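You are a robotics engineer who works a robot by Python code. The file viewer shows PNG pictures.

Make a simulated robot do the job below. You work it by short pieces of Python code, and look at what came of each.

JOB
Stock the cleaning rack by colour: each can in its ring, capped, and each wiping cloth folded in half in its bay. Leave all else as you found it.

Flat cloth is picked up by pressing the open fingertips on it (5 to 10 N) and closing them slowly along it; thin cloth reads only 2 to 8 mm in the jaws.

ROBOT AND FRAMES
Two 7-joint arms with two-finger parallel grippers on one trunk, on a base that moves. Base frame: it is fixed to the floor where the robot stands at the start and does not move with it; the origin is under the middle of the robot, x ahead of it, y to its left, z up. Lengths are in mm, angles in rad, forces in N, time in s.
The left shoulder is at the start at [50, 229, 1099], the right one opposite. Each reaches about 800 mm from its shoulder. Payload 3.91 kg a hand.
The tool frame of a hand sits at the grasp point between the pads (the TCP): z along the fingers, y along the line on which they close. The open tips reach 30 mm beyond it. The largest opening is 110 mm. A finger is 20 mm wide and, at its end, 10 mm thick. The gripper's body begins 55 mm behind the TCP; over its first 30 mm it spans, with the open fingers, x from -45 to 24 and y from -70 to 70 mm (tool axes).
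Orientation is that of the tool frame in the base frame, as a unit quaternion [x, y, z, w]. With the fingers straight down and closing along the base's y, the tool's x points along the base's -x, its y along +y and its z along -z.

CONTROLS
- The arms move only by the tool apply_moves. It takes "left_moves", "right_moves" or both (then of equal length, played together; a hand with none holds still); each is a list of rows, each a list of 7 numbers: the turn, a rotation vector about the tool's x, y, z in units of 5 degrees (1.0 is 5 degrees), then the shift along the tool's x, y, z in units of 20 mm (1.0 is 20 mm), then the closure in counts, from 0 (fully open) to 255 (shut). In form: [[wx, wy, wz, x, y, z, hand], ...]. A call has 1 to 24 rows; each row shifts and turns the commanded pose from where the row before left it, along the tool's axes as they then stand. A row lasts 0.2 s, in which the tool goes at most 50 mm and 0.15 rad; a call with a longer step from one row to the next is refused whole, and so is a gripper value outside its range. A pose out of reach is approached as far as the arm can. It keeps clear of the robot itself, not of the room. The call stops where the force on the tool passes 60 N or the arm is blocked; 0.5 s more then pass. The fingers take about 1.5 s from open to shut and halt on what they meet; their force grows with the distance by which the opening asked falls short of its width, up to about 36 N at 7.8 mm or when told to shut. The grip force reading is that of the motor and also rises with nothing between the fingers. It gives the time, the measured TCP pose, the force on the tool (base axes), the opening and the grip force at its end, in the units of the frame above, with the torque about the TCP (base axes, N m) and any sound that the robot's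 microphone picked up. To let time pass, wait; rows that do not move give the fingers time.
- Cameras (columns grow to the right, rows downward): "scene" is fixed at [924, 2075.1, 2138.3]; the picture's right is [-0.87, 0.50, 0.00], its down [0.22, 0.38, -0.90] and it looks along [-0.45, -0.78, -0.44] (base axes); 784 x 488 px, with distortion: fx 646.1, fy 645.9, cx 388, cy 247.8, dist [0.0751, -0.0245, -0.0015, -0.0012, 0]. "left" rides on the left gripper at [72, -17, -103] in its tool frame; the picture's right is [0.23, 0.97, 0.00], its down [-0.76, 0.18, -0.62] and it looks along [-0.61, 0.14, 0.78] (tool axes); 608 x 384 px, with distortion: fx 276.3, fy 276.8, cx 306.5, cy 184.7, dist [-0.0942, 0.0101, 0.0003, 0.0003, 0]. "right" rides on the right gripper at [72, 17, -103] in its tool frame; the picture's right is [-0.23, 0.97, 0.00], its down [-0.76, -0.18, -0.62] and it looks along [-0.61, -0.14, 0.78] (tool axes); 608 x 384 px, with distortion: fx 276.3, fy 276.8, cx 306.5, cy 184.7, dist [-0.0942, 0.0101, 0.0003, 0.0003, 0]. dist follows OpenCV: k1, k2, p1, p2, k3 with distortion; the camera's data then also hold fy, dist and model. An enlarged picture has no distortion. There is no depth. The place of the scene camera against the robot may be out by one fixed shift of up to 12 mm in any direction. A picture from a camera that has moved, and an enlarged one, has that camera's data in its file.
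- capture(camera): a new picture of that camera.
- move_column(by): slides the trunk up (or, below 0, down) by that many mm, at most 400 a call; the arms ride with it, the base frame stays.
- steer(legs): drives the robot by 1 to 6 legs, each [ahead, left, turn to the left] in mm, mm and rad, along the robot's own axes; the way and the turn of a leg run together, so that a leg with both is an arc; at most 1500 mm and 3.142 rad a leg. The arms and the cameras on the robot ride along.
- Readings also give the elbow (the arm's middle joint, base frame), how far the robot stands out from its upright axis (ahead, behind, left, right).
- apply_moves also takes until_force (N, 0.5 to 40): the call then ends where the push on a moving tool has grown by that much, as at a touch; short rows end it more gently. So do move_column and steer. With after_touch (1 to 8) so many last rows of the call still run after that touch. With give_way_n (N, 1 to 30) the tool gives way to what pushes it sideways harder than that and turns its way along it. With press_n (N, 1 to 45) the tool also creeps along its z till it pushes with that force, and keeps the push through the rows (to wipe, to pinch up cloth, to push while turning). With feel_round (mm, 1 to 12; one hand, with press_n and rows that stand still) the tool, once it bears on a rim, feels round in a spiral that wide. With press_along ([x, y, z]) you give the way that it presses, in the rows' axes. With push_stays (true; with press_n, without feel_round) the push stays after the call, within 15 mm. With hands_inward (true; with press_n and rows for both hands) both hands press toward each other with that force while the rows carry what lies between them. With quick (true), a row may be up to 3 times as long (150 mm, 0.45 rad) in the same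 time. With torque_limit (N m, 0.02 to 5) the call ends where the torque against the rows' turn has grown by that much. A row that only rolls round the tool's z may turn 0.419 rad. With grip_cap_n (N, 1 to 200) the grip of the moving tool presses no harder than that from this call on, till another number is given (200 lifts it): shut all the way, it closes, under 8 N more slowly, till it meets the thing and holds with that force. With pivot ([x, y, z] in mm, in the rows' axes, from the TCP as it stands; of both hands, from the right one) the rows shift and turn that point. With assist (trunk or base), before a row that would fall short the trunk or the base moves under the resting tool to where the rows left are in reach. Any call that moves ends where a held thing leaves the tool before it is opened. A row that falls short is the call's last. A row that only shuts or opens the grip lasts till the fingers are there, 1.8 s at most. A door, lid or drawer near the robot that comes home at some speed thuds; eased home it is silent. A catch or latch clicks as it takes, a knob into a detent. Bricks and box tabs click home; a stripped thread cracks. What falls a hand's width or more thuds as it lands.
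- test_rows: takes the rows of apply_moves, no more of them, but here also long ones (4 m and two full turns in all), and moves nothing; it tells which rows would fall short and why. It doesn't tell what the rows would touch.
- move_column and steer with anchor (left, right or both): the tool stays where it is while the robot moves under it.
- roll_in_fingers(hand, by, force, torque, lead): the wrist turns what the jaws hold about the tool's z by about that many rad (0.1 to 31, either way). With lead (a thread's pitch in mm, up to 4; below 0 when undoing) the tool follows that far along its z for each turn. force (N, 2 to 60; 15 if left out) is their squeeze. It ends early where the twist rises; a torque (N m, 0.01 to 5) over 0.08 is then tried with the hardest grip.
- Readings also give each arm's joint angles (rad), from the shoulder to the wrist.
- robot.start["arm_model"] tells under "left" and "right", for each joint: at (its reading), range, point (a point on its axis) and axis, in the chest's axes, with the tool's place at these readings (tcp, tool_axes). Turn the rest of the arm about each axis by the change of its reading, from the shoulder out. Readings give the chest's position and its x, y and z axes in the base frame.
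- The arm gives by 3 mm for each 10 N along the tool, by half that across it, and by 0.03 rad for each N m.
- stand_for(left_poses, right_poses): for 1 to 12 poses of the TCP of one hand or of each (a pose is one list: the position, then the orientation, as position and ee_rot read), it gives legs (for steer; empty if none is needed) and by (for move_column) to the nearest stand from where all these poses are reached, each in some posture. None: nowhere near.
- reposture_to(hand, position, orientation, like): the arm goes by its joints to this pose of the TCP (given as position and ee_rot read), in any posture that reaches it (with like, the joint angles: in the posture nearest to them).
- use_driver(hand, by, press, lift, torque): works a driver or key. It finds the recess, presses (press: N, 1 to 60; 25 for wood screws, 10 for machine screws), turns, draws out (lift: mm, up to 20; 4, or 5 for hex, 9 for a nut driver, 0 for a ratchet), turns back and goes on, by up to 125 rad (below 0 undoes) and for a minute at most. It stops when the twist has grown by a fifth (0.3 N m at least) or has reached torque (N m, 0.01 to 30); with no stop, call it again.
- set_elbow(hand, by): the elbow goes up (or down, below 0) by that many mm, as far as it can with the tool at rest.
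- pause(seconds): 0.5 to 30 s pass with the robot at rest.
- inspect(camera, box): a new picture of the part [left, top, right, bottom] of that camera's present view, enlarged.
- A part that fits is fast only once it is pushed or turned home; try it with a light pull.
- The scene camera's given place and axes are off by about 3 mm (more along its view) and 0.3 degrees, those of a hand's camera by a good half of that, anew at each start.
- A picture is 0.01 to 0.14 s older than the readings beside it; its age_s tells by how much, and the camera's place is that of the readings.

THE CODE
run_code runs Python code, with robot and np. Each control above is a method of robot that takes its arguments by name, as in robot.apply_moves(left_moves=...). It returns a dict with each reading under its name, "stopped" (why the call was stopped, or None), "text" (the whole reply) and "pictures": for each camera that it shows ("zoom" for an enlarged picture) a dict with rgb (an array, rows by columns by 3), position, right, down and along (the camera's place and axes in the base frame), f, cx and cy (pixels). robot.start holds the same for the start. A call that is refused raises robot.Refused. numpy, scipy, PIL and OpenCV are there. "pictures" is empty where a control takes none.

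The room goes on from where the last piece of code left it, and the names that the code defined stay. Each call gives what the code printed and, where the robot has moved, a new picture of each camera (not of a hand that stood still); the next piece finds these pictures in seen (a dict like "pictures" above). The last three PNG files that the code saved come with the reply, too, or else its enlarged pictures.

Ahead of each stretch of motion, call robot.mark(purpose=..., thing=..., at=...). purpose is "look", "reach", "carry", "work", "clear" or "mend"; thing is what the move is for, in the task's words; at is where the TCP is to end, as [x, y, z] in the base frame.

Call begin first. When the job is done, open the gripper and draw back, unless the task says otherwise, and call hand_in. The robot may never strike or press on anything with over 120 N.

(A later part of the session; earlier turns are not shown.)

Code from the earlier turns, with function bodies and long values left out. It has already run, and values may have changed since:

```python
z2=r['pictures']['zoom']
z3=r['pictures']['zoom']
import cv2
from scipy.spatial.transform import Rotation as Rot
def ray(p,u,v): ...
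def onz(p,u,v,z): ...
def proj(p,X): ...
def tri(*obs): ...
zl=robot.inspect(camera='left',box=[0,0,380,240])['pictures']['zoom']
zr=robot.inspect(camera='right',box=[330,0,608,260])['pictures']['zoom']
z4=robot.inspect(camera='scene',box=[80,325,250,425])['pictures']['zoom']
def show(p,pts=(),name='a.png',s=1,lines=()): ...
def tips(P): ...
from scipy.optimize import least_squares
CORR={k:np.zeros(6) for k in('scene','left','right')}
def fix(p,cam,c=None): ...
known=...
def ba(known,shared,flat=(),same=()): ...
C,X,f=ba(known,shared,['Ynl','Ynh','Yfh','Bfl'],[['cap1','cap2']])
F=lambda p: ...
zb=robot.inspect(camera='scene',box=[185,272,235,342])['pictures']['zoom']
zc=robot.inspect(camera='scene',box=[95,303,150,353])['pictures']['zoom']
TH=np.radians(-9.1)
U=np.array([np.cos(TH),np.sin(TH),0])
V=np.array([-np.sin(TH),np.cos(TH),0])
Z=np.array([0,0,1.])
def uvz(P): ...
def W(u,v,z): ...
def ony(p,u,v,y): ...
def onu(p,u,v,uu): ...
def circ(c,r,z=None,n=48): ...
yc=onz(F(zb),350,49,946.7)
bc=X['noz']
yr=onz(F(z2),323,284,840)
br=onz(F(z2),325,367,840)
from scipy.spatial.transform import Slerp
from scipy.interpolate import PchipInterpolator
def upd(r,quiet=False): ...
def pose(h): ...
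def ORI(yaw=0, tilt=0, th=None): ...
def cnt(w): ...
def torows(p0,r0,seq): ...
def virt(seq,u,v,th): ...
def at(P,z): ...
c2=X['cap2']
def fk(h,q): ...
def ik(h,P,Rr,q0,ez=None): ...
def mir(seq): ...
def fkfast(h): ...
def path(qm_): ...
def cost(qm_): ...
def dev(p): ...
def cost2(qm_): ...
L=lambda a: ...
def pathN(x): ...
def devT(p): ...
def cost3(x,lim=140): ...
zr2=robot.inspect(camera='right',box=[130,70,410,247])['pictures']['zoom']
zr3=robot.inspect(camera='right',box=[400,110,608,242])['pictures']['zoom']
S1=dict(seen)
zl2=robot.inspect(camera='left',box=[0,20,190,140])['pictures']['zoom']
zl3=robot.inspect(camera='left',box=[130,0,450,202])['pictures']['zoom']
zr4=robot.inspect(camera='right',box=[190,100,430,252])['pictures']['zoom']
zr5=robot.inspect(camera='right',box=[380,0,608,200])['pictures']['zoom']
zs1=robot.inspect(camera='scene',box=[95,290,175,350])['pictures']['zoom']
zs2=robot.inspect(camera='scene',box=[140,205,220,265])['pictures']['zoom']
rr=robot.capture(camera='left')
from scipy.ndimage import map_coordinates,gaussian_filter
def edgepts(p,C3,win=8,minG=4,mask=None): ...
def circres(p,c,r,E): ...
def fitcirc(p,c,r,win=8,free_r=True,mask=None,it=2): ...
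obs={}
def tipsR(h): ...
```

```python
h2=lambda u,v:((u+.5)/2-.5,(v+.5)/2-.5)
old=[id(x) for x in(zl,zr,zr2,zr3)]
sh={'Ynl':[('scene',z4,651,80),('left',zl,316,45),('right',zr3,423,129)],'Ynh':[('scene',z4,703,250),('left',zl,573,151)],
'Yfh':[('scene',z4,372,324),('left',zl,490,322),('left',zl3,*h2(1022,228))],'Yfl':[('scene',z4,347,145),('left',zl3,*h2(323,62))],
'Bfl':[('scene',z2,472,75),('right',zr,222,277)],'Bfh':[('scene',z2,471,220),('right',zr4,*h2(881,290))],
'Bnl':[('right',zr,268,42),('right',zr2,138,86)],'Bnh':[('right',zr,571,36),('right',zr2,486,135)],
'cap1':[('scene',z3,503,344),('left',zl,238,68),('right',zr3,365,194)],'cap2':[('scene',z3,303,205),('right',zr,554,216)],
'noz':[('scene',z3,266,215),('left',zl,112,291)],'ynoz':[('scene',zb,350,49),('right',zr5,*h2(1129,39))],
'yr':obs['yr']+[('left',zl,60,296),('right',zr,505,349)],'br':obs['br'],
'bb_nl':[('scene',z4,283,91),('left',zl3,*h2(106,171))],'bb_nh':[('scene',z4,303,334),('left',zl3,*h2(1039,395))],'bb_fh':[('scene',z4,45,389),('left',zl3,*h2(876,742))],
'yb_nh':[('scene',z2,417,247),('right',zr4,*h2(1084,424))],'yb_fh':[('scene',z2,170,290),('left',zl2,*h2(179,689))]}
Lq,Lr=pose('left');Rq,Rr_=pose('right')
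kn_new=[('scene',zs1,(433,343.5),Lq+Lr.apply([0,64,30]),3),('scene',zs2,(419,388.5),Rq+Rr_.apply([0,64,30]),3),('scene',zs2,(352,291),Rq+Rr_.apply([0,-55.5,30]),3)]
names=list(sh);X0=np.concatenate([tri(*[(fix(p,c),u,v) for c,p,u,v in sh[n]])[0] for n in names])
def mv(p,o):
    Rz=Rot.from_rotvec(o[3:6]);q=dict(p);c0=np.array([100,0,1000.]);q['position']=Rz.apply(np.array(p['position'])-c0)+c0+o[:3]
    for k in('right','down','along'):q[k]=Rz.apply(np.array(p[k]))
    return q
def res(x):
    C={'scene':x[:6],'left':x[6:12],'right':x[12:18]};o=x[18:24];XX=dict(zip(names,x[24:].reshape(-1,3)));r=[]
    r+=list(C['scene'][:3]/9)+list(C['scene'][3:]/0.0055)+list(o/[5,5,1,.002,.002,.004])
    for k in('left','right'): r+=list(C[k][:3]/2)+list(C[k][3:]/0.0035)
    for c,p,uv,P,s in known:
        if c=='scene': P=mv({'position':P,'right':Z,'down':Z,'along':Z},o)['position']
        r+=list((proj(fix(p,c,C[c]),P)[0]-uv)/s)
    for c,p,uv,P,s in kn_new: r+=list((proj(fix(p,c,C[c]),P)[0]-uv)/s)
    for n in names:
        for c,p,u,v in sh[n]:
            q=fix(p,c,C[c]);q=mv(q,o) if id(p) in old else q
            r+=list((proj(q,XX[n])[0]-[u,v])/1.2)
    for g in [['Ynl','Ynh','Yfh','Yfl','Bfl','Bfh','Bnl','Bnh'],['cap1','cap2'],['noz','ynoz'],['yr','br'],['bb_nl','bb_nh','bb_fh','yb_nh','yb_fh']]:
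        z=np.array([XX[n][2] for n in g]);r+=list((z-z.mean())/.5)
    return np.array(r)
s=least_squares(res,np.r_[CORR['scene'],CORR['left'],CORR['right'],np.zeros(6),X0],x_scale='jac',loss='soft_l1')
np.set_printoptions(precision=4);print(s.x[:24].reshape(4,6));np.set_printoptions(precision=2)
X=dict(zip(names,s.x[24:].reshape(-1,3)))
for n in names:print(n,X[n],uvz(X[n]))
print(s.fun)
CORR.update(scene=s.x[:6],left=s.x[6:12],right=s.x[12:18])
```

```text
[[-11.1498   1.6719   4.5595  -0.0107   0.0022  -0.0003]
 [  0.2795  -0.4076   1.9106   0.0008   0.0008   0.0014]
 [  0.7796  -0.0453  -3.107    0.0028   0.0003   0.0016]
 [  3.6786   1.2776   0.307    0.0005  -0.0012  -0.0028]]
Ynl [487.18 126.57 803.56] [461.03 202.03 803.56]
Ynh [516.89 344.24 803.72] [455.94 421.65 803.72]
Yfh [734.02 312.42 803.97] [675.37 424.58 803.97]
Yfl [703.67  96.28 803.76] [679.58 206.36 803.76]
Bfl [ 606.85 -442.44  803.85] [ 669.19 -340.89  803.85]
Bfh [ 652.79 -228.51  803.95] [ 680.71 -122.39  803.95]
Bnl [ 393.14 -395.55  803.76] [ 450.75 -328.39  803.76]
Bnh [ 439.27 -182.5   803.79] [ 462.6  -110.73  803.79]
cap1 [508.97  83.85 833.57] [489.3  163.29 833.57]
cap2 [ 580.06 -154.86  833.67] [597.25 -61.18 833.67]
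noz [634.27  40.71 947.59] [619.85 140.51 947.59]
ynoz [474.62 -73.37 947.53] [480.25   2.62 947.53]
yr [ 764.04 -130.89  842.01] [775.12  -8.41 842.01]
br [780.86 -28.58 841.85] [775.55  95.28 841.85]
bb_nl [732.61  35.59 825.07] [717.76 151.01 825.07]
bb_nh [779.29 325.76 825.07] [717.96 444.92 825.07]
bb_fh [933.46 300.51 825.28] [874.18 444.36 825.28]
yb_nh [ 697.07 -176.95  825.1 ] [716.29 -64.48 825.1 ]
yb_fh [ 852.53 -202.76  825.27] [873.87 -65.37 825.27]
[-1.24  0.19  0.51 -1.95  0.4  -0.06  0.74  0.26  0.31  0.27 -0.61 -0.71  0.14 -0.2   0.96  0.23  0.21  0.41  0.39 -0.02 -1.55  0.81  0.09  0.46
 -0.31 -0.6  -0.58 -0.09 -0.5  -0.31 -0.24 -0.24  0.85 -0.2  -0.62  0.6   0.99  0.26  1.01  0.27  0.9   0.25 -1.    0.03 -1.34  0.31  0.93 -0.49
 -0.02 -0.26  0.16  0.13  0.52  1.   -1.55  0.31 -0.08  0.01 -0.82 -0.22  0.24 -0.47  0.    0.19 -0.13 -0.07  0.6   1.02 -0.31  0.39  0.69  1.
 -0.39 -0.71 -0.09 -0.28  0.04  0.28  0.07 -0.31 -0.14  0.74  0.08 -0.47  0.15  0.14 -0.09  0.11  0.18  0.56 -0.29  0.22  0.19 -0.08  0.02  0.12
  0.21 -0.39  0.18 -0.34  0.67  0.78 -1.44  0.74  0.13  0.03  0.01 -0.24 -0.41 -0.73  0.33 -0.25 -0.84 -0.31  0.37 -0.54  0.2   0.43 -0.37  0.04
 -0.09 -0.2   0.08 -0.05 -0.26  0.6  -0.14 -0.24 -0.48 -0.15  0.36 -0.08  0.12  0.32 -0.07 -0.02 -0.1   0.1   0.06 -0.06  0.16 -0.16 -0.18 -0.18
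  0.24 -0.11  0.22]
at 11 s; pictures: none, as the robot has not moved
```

```python
bc,yc,br,yr,c1,c2=[X[k].copy() for k in('noz','ynoz','br','yr','cap1','cap2')]
GW={'left':110.,'right':110.}
def curve(h,wps):
    p0,r0=pose(h);P=[p0]+[np.array(w[0],float) for w in wps];Rs=[r0]+[w[1] for w in wps];G=[GW[h]]+[w[2] for w in wps]
    d=[max(np.linalg.norm(b-a),(ra.inv()*rb).magnitude()*330,1e-3) for a,b,ra,rb in zip(P[:-1],P[1:],Rs[:-1],Rs[1:])]
    s=np.r_[0,np.cumsum(d)];Lt=s[-1];s=s/Lt
    fp=PchipInterpolator(s,np.array(P));fr=Slerp(s,Rot.concatenate(Rs))
    return Lt,lambda t:(fp(t),fr(min(max(t,0),1)),float(np.interp(t,s,G)))
def prof(n):
    k=np.arange(n)+.5;v=np.minimum(1,np.minimum(k+.3,n-k+.1)/2.2);return np.cumsum(v)/v.sum()
def plan(step=40,**w):
    cs={h:curve(h,x) for h,x in w.items()};n=max(1,int(np.ceil(max(c[0] for c in cs.values())/step)))
    while True:
        rows={h+'_moves':torows(*pose(h),[c[1](t) for t in prof(n)]) for h,c in cs.items()}
        A=np.vstack(list(rows.values()))
        if np.linalg.norm(A[:,3:6],axis=1).max()*20<=step and np.linalg.norm(A[:,:3],axis=1).max()*np.radians(5)<=min(.145,step/300): break
        n+=1
    return rows
def brief(r,hs=('left','right')):
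    print('t',r['t'],'stopped',r['stopped'],{k:v for k,v in r.items() if k not in robot.start and k!='pictures'})
    for h in hs: print(' ',h,'uvz',uvz(r[h+'_position']),'xyz',r[h+'_position'],'zax',Rot.from_quat(r[h+'_ee_rot']).apply(Z).round(3).tolist(),'F',r[h+'_contact_force'],'T',r[h+'_torque'],'w',r[h+'_gripper_width'],'g',r[h+'_grasp_force'],'elb',uvz(r[h+'_elbow']).round())
def go(step=40,test=False,hold=0,opts={},**w):
    rows=plan(step,**w)
    for h in w: rows[h+'_moves']+=[[0,0,0,0,0,0,cnt(w[h][-1][2])]]*hold
    n=len(list(rows.values())[0])
    t=robot.test_rows(**rows)['text']
    if test or 'every row' not in t:
        print(n,t)
        if not test: raise RuntimeError('not in reach')
        return
    r=upd(robot.apply_moves(**rows,**opts),True)
    for h in w: GW[h]=w[h][-1][2]
    brief(r,list(w));return r
def grip(opts={},n=1,**w):
    r=upd(robot.apply_moves(**{h+'_moves':[[0,0,0,0,0,0,cnt(x)]]*n for h,x in w.items()},**opts),True);GW.update(w);brief(r,list(w));return r
oL=ORI(-15);oR=ORI(15)
robot.mark(purpose='reach',thing='blue can and yellow can',at=L(at(bc,907)))
r=go(left=[(at(bc,992),oL,80)],right=[(at(yc,992),oR,80)])
for h,c,nm in(('left',bc,'a.png'),('right',yc,'b.png')):
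    z=robot.inspect(camera=h,box=[170,0,440,170])['pictures']['zoom'];globals()['zc_'+h]=z
    show(fix(z,h),name=nm,s=2,lines=[circ(c,24.5,801),circ(c,24.5,918),circ(c,22,925),circ(c,6,947.6)])
```

```text
t 13.6 stopped None {"left joints allow a turn about the tool's z of": [4.014, -1.92], "right joints allow a turn about the tool's z of": [2.269, -4.538]}
  left uvz [616.95 139.84 994.  ] xyz [631.3, 40.5, 994.0] zax [0.0, 0.0, -1.0] F [-0.4, 0.2, 0.3] T [-0.02, 0.01, -0.01] w 81.6 g 0.0 elb [ 523.  419. 1129.]
  right uvz [479.56   2.98 992.7 ] xyz [474.0, -72.9, 992.7] zax [0.002, 0.0, -1.0] F [0.4, 0.1, -0.3] T [-0.01, -0.01, 0.0] w 81.6 g 0.1 elb [ 540. -289. 1149.]
at 14 s; pictures: scene, right, left, a.png, b.png
```

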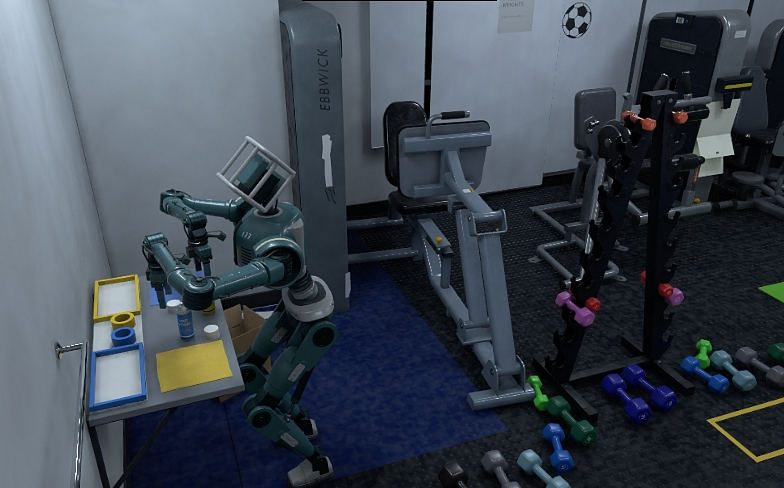

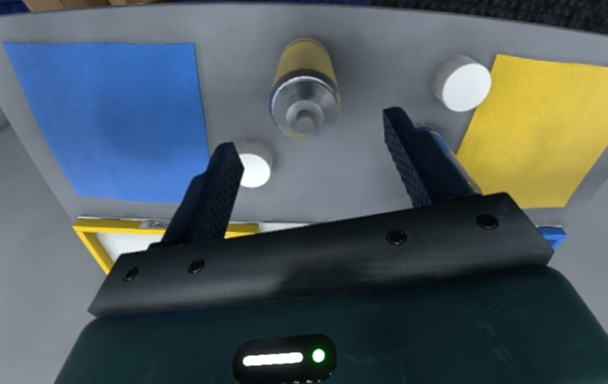

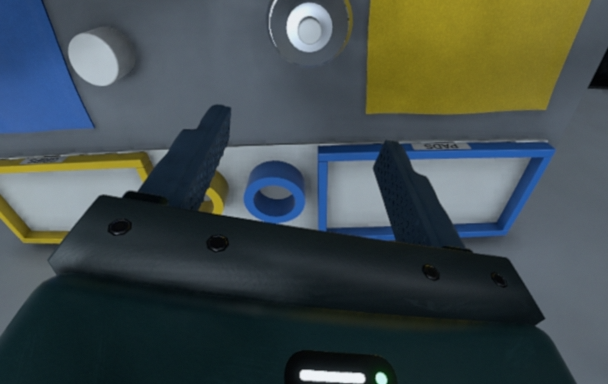

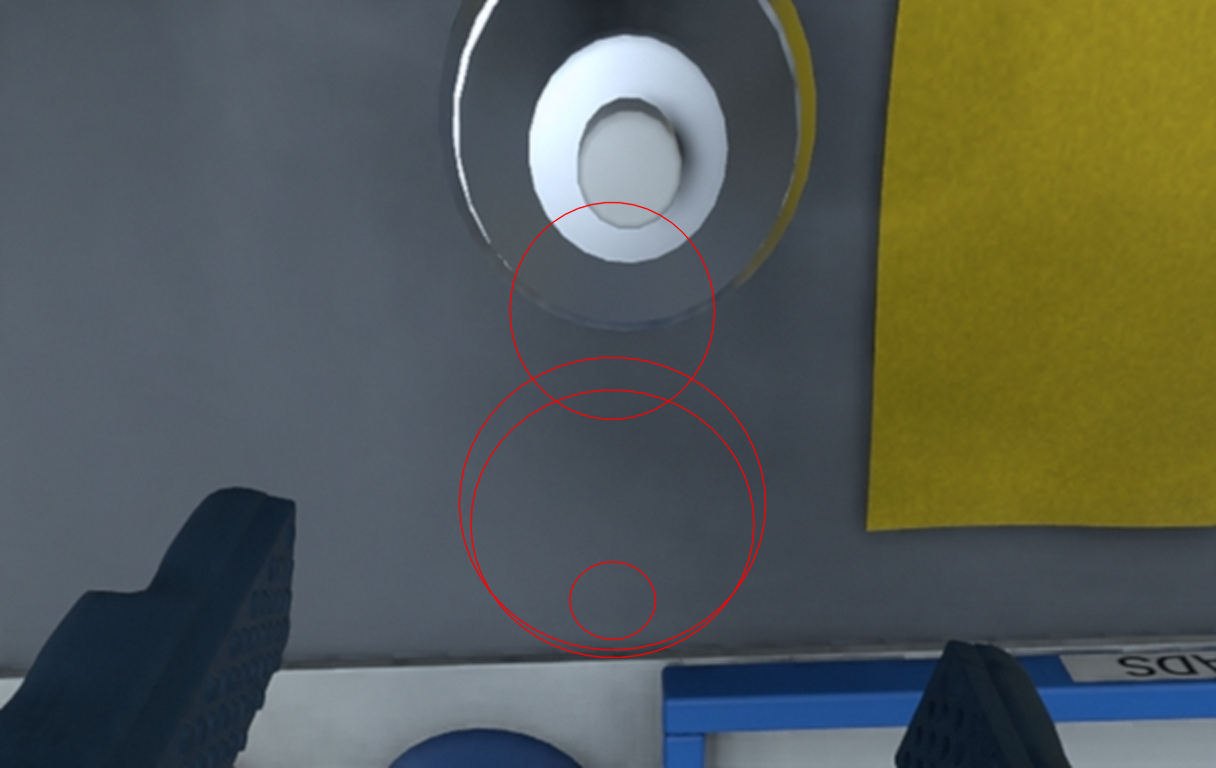

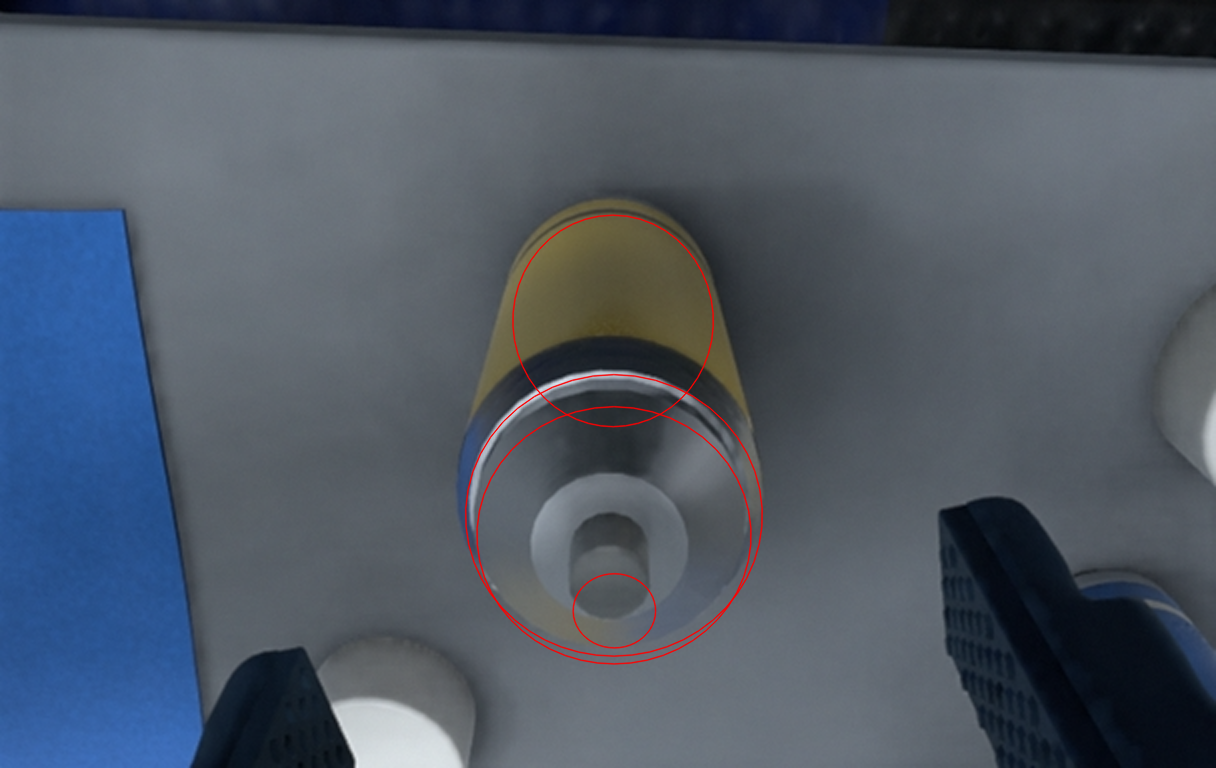

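```python
print(r['text'])
S2=dict(seen)
zs3=robot.inspect(camera='scene',box=[140,265,240,355])['pictures']['zoom']
zl4=robot.inspect(camera='left',box=[190,125,370,239])['pictures']['zoom']
zl5=robot.inspect(camera='left',box=[0,10,270,180])['pictures']['zoom']
zl6=robot.inspect(camera='left',box=[330,80,590,245])['pictures']['zoom']
zr6=robot.inspect(camera='right',box=[400,30,608,215])['pictures']['zoom']
zr7=robot.inspect(camera='right',box=[0,25,300,235])['pictures']['zoom']
pts=[X[n] for n in names]
show(F(zs3),pts,'a.png',1.5,lines=[circ(yc,24.5,801),circ(bc,24.5,801),circ(c1,25),circ(c2,25)])
show(fix(S2['left'],'left'),pts,'b.png',2,lines=[circ(br,26.4),circ(br,38.4),circ(c2,25)])
show(fix(S2['right'],'right'),pts,'c.png',2,lines=[circ(c1,25),circ(c2,25)])
```

```text
t: 13.6
left_position: [631.3, 40.5, 994.0]
left_ee_rot: [0.208, 0.978, 0.0, 0.0]
left_contact_force: [-0.4, 0.2, 0.3]
left_torque: [-0.02, 0.01, -0.01]
left_gripper_width: 81.6
left_grasp_force: 0.0
left_joint angles: [1.672, 0.562, -1.422, 1.854, 1.712, -1.742, 1.052]
left_elbow: [582.6, 331.3, 1128.9]
right_position: [474.0, -72.9, 992.7]
right_ee_rot: [-0.05, 0.999, 0.0, 0.001]
right_contact_force: [0.4, 0.1, -0.3]
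right_torque: [-0.01, -0.01, 0.0]
right_gripper_width: 81.6
right_grasp_force: 0.1
right_joint angles: [1.721, 0.401, -1.389, 2.22, 1.824, -1.676, 1.583]
right_elbow: [487.7, -371.0, 1148.7]
left joints allow a turn about the tool's z of: [4.014, -1.92]
right joints allow a turn about the tool's z of: [2.269, -4.538]
trunk travel left (down, up): [-319.0, 184.0]
robot x, y, heading: [207.7, 9.4, -0.156]
stands out: [464.0, 295.0, 438.0, 391.0]
chest position: [205.8, 11.1, 1099.6]
chest axes: [[0.987, -0.1605, 0.0], [0.1605, 0.987, 0.0], [0.0, 0.0, 1.0]]
at 14 s; pictures: a.png, b.png, c.png
```

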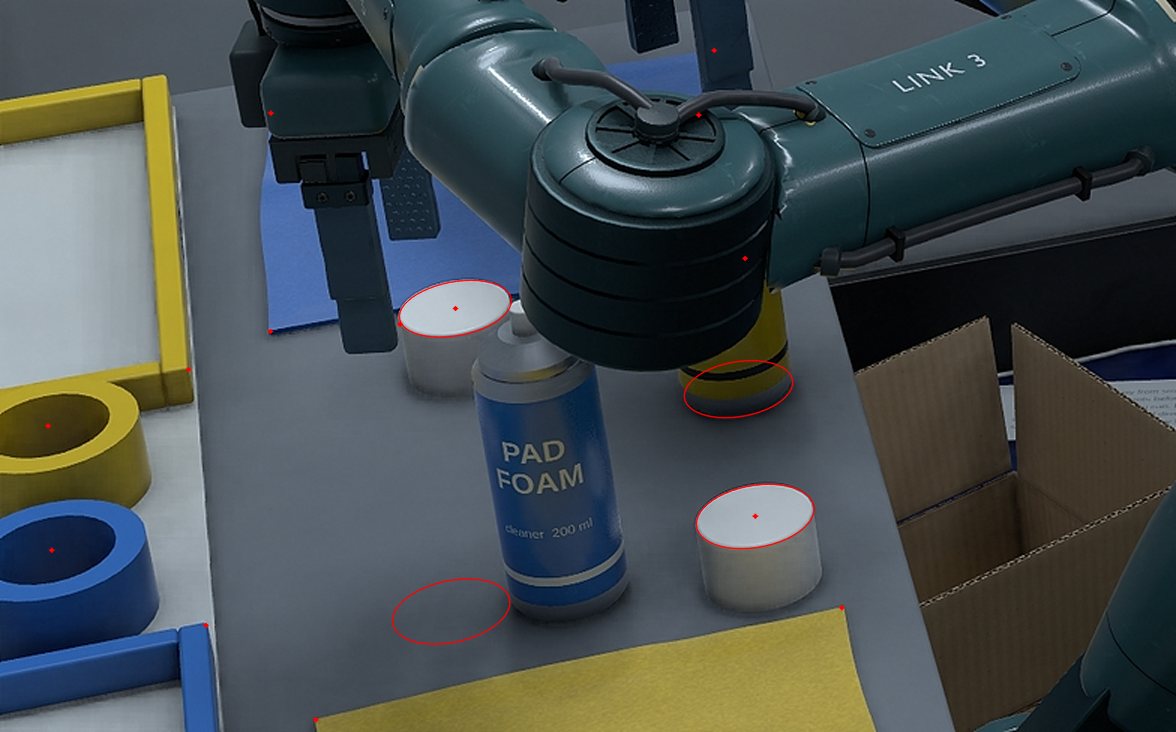

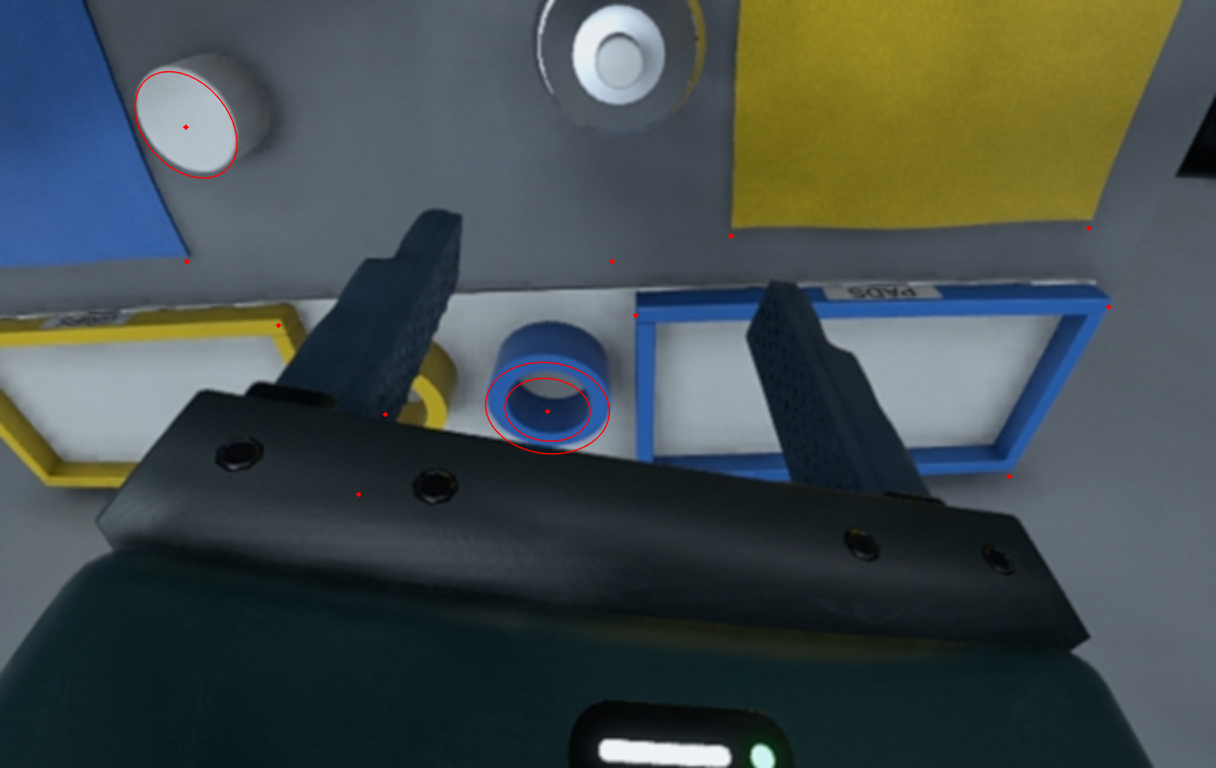

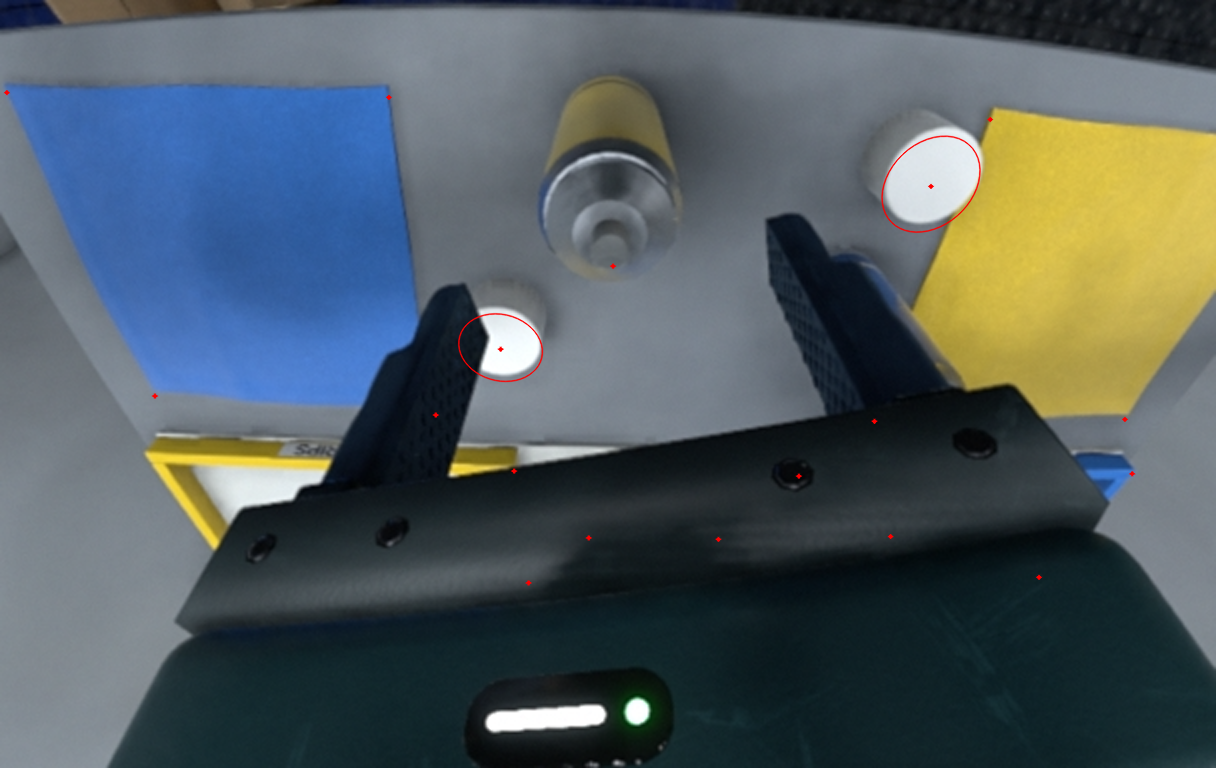

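```python
CORR.update(C)
def refine(p,u,v,w=4):
    g=p['rgb'].astype(np.float32);g=np.abs(g[...,2]-g[...,0])
    return tuple(cv2.cornerSubPix(np.ascontiguousarray(g),np.array([[[u,v]]],np.float32),(w,w),(-1,-1),(3,40,.01))[0,0].astype(float))
def via(src,u,v,dst):
    o,d=ray(src,u,v);return proj(dst,o+d*300)[0]
add={'Yfl':[('left',zl6,*refine(zl6,*via(S2['left'],*h2(732,227),zl6)))],'Yfh':[('left',zl6,*refine(zl6,*via(S2['left'],*h2(1092,219),zl6))),('right',zr6,*refine(zr6,*via(S2['right'],*h2(1126,413),zr6)))],
'Bfh':[('left',zl5,*refine(zl5,*via(S2['left'],*h2(188,256),zl5)))],'Ynl':[('right',zr6,*refine(zr6,*via(S2['right'],*h2(993,108),zr6)))],
'Bnh':[('right',zr7,*refine(zr7,*via(S2['right'],*h2(387,86),zr7)))],'Bfl':[('right',zr7,*refine(zr7,*via(S2['right'],*h2(153,390),zr7)))],
'ynoz':[('right',zc_right,*h2(609.5,581))]}
for n,cam,p,rad in(('br','left',zl4,26.4),('cap2','left',zl5,24.5),('cap1','right',zr6,24.5)):
    q=fix(p,cam);cc,r_,e,m=fitcirc(q,X[n]-3.5*U-Z*1.5,rad,7);print(n,cc,r_,e,m);add[n]=[(cam,p,*proj(q,cc)[0])]
for n in add: sh[n]=sh[n]+add[n]
sh['noz2']=[('left',zc_left,*h2(629.5,168))]
old=[id(x) for x in(zl2,zl3,zr4,zr5)]
X['noz2']=onz(fix(zc_left,'left'),*h2(629.5,168),947)
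names=list(sh);X0=np.concatenate([X[n] for n in names])
def res(x):
    C={'scene':x[:6],'left':x[6:12],'right':x[12:18]};o=x[18:24];XX=dict(zip(names,x[24:].reshape(-1,3)));r=[]
    r+=list(C['scene'][:3]/9)+list(C['scene'][3:]/0.0055)+list(o/[8,5,3,.004,.008,.004])
    for k in('left','right'): r+=list(C[k][:3]/2)+list(C[k][3:]/0.0035)
    for c,p,uv,P,s in known: r+=list((proj(fix(p,c,C[c]),P)[0]-uv)/s)
    for n in names:
        for c,p,u,v in sh[n]:
            q=fix(p,c,C[c]);q=mv(q,o) if id(p) in old else q
            r+=list((proj(q,XX[n])[0]-[u,v])/1.)
    for g in [['Ynl','Ynh','Yfh','Yfl','Bfl','Bfh','Bnl','Bnh'],['cap1','cap2'],['noz','ynoz','noz2'],['yr','br'],['bb_nl','bb_nh','bb_fh','yb_nh','yb_fh']]:
        z=np.array([XX[n][2] for n in g]);r+=list((z-z.mean())/.4)
    return np.array(r)
s=least_squares(res,np.r_[CORR['scene'],CORR['left'],CORR['right'],np.zeros(6),X0],x_scale='jac',loss='soft_l1')
np.set_printoptions(precision=4);print(s.x[:24].reshape(4,6));np.set_printoptions(precision=2)
X=dict(zip(names,s.x[24:].reshape(-1,3)))
for n in names:print(n,X[n],uvz(X[n]))
print(s.fun)
CORR.update(scene=s.x[:6],left=s.x[6:12],right=s.x[12:18])
```

```text
br [777.61 -26.64 840.35] 26.045210872439814 0.19245676483771446 72
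cap2 [ 578.44 -154.46  832.17] 24.72569897090168 0.1794368497763999 72
cap1 [506.48  82.96 832.07] 24.617559472856996 0.24113385030343046 72
[[-4.072   0.4702  4.1116 -0.0097  0.0003 -0.005 ]
 [ 0.1547 -0.3426  1.2842 -0.0009  0.0008  0.0012]
 [-0.2175  0.9845 -2.3813  0.0025  0.0024 -0.0008]
 [-3.4228 -0.4344 -1.6851 -0.0003  0.0004  0.0037]]
Ynl [482.89 126.85 802.69] [456.75 201.62 802.69]
Ynh [512.2  344.18 802.68] [451.31 420.86 802.68]
Yfh [729.7  314.08 802.97] [670.85 425.53 802.97]
Yfl [700.11  97.76 802.65] [675.83 207.26 802.65]
Bfl [ 605.64 -441.92  802.73] [ 667.91 -340.57  802.73]
Bfh [ 651.01 -227.21  802.75] [ 678.75 -121.38  802.75]
Bnl [ 392.15 -396.95  802.72] [ 450.   -329.93  802.72]
Bnh [ 436.41 -183.11  802.73] [ 459.87 -111.79  802.73]
cap1 [505.38  83.69 832.85] [485.79 162.57 832.85]
cap2 [ 578.09 -154.22  832.76] [595.21 -60.84 832.76]
noz [631.22  40.05 946.47] [616.94 139.38 946.47]
ynoz [471.67 -74.32 946.5 ] [477.49   1.21 946.5 ]
yr [ 761.56 -129.61  840.43] [772.48  -7.54 840.43]
br [777.96 -26.93 840.32] [772.43  96.45 840.32]
bb_nl [729.34  37.21 823.7 ] [714.27 152.09 823.7 ]
bb_nh [774.92 327.64 823.71] [713.35 446.08 823.71]
bb_fh [929.5  303.23 823.84] [869.84 446.42 823.84]
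yb_nh [ 694.72 -175.73  823.77] [713.77 -63.64 823.77]
yb_fh [ 850.33 -200.96  823.83] [871.41 -63.94 823.83]
noz2 [582.34  52.64 946.49] [566.68 144.07 946.49]
[-0.45  0.05  0.46 -1.77  0.05 -0.91 -0.43 -0.09 -0.56 -0.07  0.05  0.93  0.08 -0.17  0.64 -0.27  0.23  0.34 -0.11  0.49 -1.19  0.71  0.69 -0.24
  0.13 -0.42 -0.03  0.03  0.35 -0.46  0.66 -0.46  1.28 -0.44 -0.72  0.29 -0.66  0.19 -0.41  0.04  2.63 -1.11 -0.64  0.5  -0.28 -0.27  0.36 -0.12
  0.68  1.05 -0.84  0.23 -0.1   0.33 -0.12 -0.1  -0.02 -0.28 -0.83 -0.25 -0.07 -0.48  0.33  0.05 -0.43  0.26  0.54 -0.21 -0.58 -0.15  0.1   1.72
  0.18  0.66 -0.7  -0.26  0.85  2.64 -0.42 -1.3   0.02  0.01  0.45 -0.95 -0.39  0.95 -0.15 -0.61  0.52  1.28  0.41 -0.29 -1.01 -0.63 -0.66  0.46
  0.23  1.15 -0.24 -0.65  0.01 -0.09  0.03  0.03  0.43 -0.05 -0.16 -0.09  0.12  0.25 -0.03 -0.09  0.42 -0.27  3.42  0.7  -2.04  0.87  0.12  0.36
  0.47  0.   -0.19  0.24 -0.23 -0.66  0.27 -0.12 -0.67 -0.27  0.32 -0.46  0.29  0.39 -0.38  0.23 -0.08 -0.06  0.02 -0.08 -0.22  0.31 -0.07 -0.21
  0.    0.   -0.12 -0.15  0.57 -0.21 -0.03  0.03 -0.06 -0.03  0.12 -0.12 -0.04  0.04 -0.    0.13 -0.13 -0.17 -0.14  0.18 -0.01  0.15]
at 14 s; pictures: none, as the robot has not moved
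```

```python
bc,yc,br,yr,c1,c2=[X[k].copy() for k in('noz2','ynoz','br','yr','cap1','cap2')]
chk=robot.inspect(camera='left',box=[170,0,440,170])['pictures']['zoom']
print('picture change',np.abs(chk['rgb'].astype(int)-zc_left['rgb']).mean())
robot.mark(purpose='reach',thing='blue can and yellow can',at=L(at(bc,906)))
r=go(step=30,left=[(at(bc,984)+3*U,oL,80),(at(bc,960),oL,80),(at(bc,906),oL,80)],right=[(at(yc,965),oR,80),(at(yc,906),oR,80)])
for h,c,nm in(('left',bc,'a.png'),('right',yc,'b.png')):
    z=robot.inspect(camera=h,box=[140,40,480,255])['pictures']['zoom'];globals()['zd_'+h]=z
    show(fix(z,h),name=nm,s=1.5,lines=[circ(c,24.7,800),circ(c,24.7,917),circ(c,22,924),circ(c,6,946.5)])
```

```text
picture change 8.661478321454679
t 15.5 stopped None {"left joints allow a turn about the tool's z of": [4.189, -1.745], "right joints allow a turn about the tool's z of": [1.396, -4.538]}
  left uvz [568.96 144.81 905.  ] xyz [584.7, 53.0, 905.0] zax [0.0, 0.0, -1.0] F [0.1, -0.7, 0.6] T [0.01, -0.03, 0.02] w 81.6 g 0.0 elb [ 513.  441. 1089.]
  right uvz [477.96   1.61 905.7 ] xyz [472.2, -74.0, 905.7] zax [0.002, 0.0, -1.0] F [-0.6, 0.0, 0.1] T [-0.02, 0.01, 0.03] w 81.6 g 0.0 elb [ 541. -293. 1097.]
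at 15 s; pictures: scene, right, left, a.png, b.png
```

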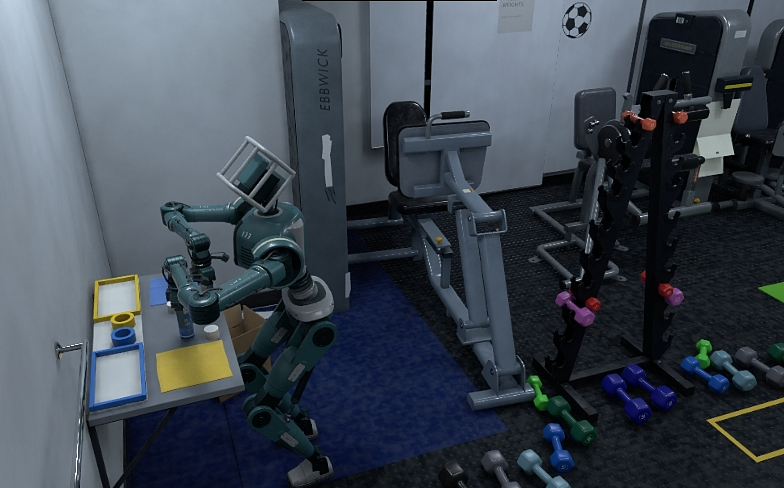

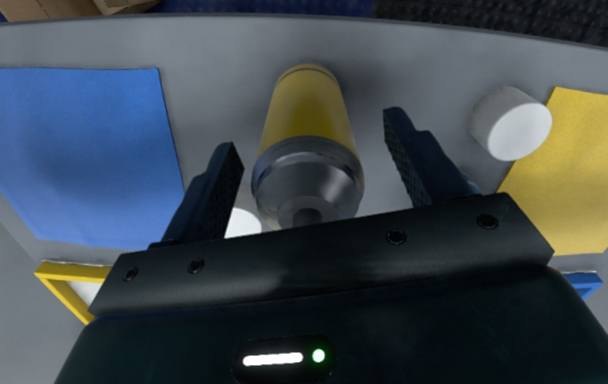

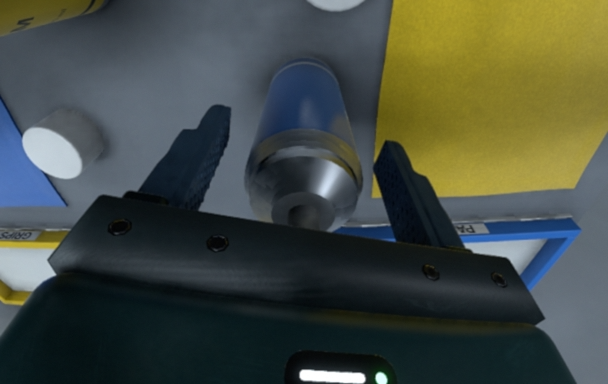

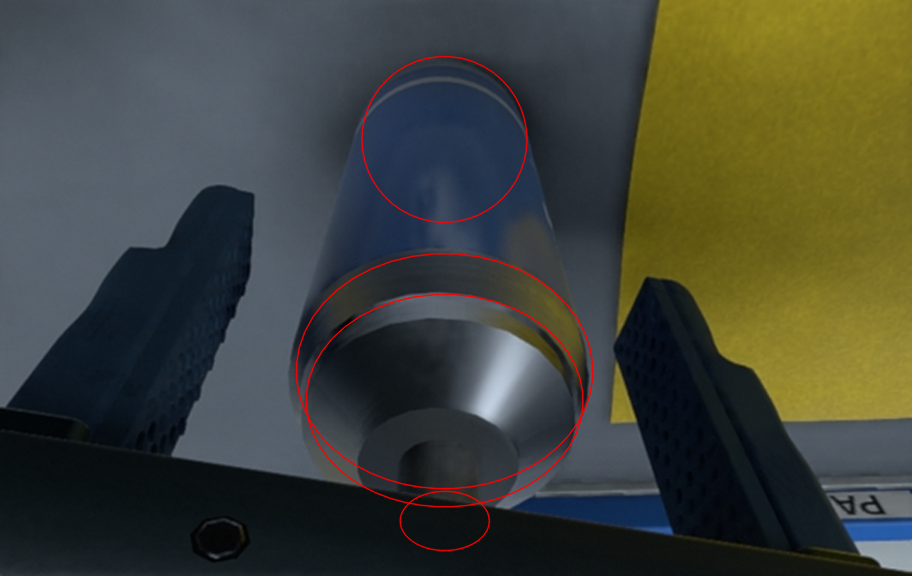

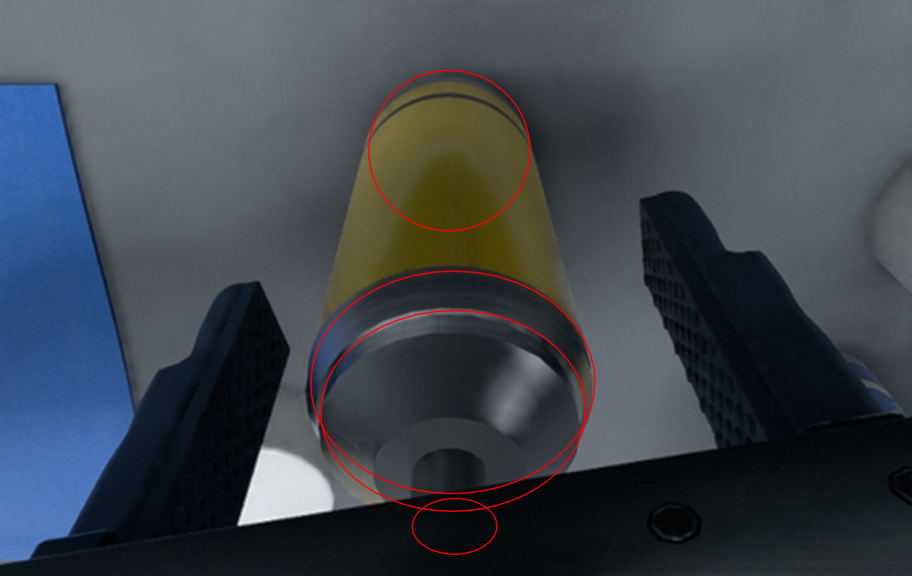

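```python
r=grip(left=30,right=30)
OFF={}
for h,c in(('left',bc),('right',yc)):
    P,R=pose(h);o=R.inv().apply(at(c,800)-P);o[1]=0;OFF[h]=o;print(h,o)
def tcp_for(h,Pb,R): return np.array(Pb)-R.apply(OFF[h])
robot.mark(purpose='carry',thing='blue can',at=L(tcp_for('left',at(br,806),oL)))
P,R=pose('left');Pe=tcp_for('left',at(br,850),oL)
r=go(left=[(P+Z*35+U*5,oL,30),((P+Pe)/2*[1,1,0]+Z*(P[2]+66),oL,30),(Pe+Z*12-U*12,oL,30),(Pe,oL,30)],hold=2)
z=robot.inspect(camera='left',box=[210,20,400,140])['pictures']['zoom'];zi=z
P,R=pose('left');cb=P+R.apply(OFF['left'])
show(fix(z,'left'),name='a.png',s=2,lines=[circ(br,26.4),circ(br,38.4),circ(cb,24.7)])
zs=robot.inspect(camera='scene',box=[95,303,150,353])['pictures']['zoom']
show(F(zs),name='b.png',s=1.5,lines=[circ(br,26.4),circ(br,38.4),circ(cb,24.7)]);print(cb,br)
```

```text
t 16.4 stopped None {'left_mean force': [0.0, -0.46, 0.52], 'right_mean force': [0.4, -0.24, 0.13], "left joints allow a turn about the tool's z of": [4.189, -1.745], "right joints allow a turn about the tool's z of": [1.396, -4.538]}
  left uvz [568.   143.84 906.3 ] xyz [583.6, 52.2, 906.3] zax [-0.002, -0.002, -1.0] F [-0.3, -0.7, 0.2] T [-0.03, 0.01, -0.01] w 49.3 g 35.3 elb [ 513.  441. 1089.]
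  right uvz [477.99   1.42 905.5 ] xyz [472.2, -74.2, 905.5] zax [0.002, 0.0, -1.0] F [0.2, 0.2, 0.5] T [0.04, 0.0, 0.01] w 49.4 g 35.7 elb [ 543. -292. 1093.]
left [  1.17   0.   106.3 ]
right [  0.75   0.   105.5 ]
t 19.0 stopped None {'left_mean force': [0.15, -0.14, -2.55], 'right_mean force': [0.79, -0.19, 0.38], "left joints allow a turn about the tool's z of": [3.491, -2.443]}
  left uvz [773.71  96.89 955.4 ] xyz [779.3, -26.7, 955.4] zax [0.006, -0.001, -1.0] F [-0.2, 0.2, -2.5] T [-0.01, 0.01, 0.01] w 49.3 g 35.8 elb [ 559.  312. 1117.]
[778.86 -26.35 849.09] [777.96 -26.93 840.32]
at 19 s; pictures: scene, right, left, a.png, b.png
```

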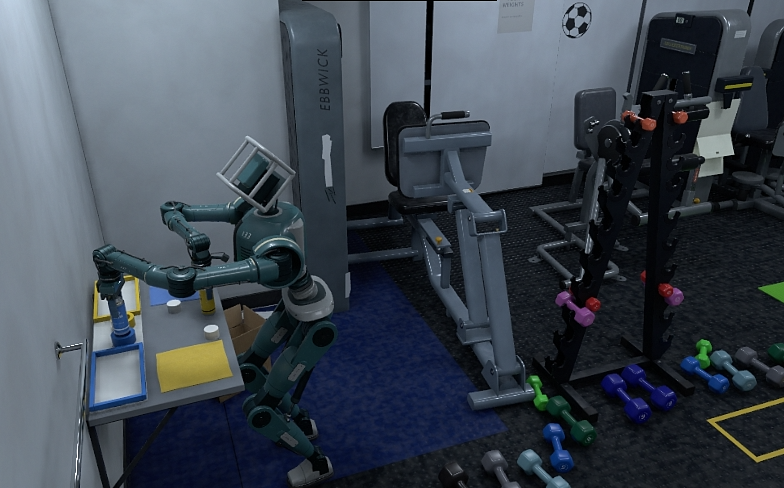

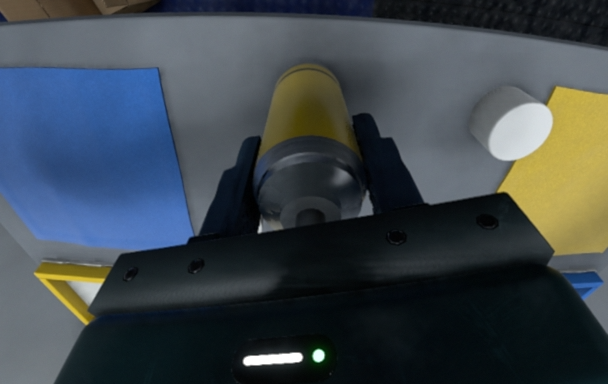

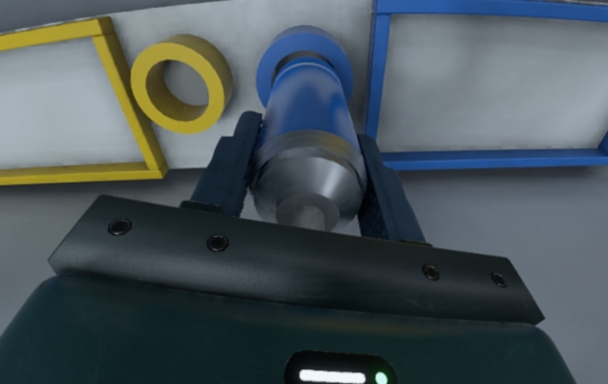

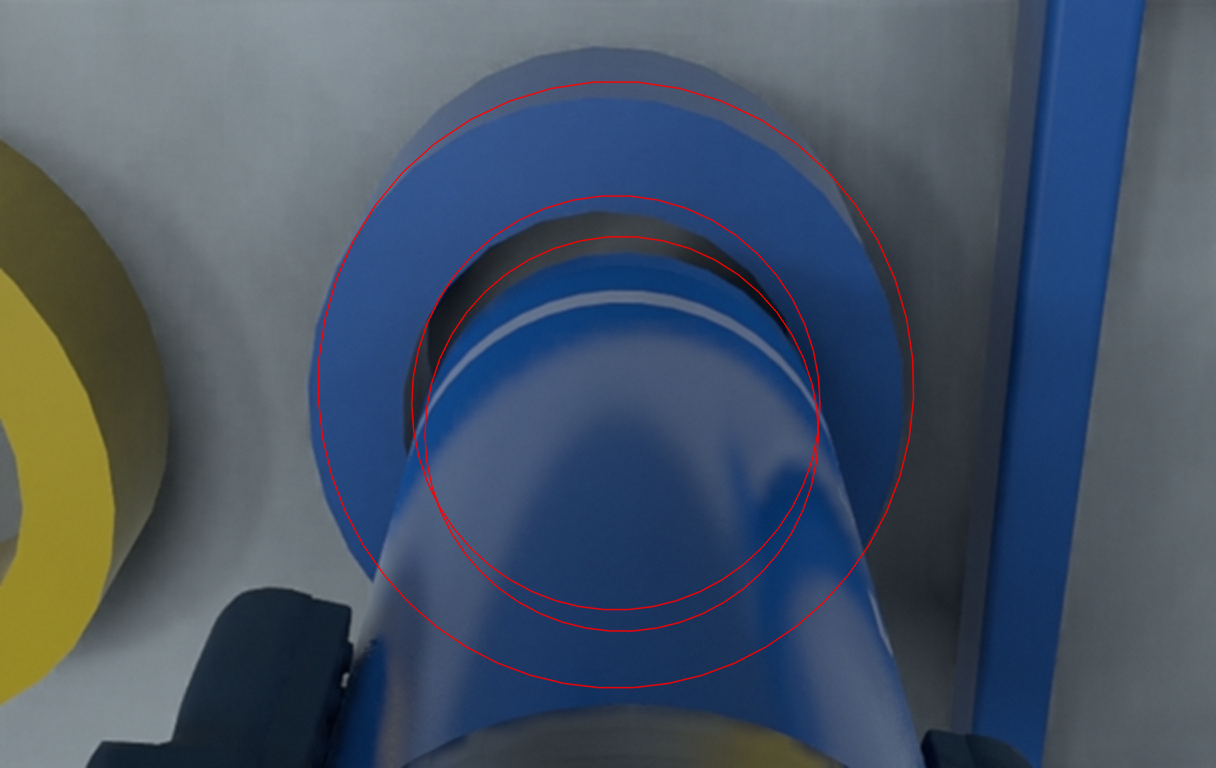

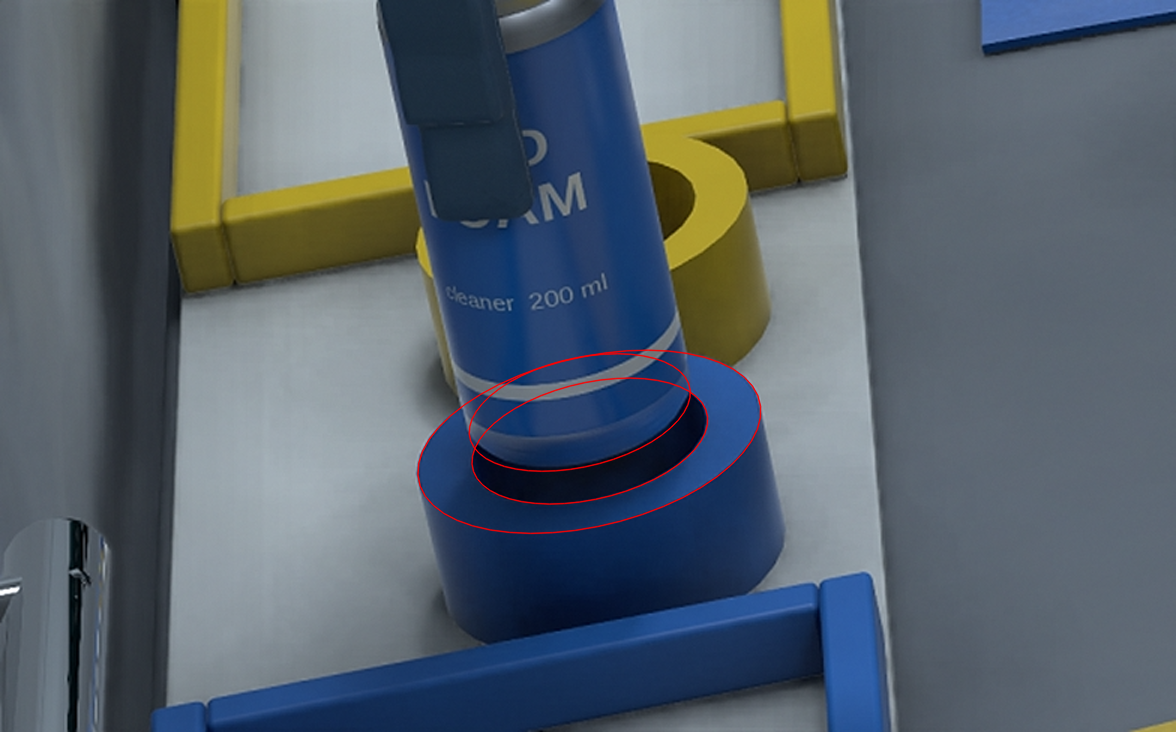

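```python
def lin(h,ds,w=None,opts={},tail=()):
    P,R=pose(h);w=GW[h] if w is None else w
    rows=[[0,0,0,*map(float,R.inv().apply(np.array(d,float))/20),cnt(w)] for d in list(ds)+list(tail)]
    r=upd(robot.apply_moves(**{h+'_moves':rows},**opts),True);GW[h]=w;brief(r,[h]);return r
zyr=robot.inspect(camera='left',box=[100,25,275,140])['pictures']['zoom']
print('yr from left',fitcirc(fix(zyr,'left'),yr,26.4,10),yr)
r=lin('left',[-1.0*U-1.6*V-2*Z]+[-4*Z]*12,opts=dict(until_force=6))
```

```text
yr from left (array([ 763.27, -131.58,  840.43]), np.float64(26.33919163282679), np.float64(0.24812022625557972), 72) [ 761.56 -129.61  840.43]
t 22.3 stopped stopped in row 13 (left hand): the force on the tool changed by as much as was asked; the commanded pose now lies on the row's line, as far along as the tool got {"left joints allow a turn about the tool's z of": [3.491, -2.443], 'stopped in row 13 (left hand)': "the force on the tool changed by as much as was asked; the commanded pose now lies on the row's line, as far along as the tool got"}
  left uvz [772.47  95.17 912.3 ] xyz [777.8, -28.2, 912.3] zax [0.006, -0.001, -1.0] F [-0.5, -0.2, -1.8] T [-0.02, 0.0, -0.01] w 49.3 g 36.1 elb [ 559.  309. 1097.]
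at 22 s; pictures: scene, left, 074_zoom.png
```

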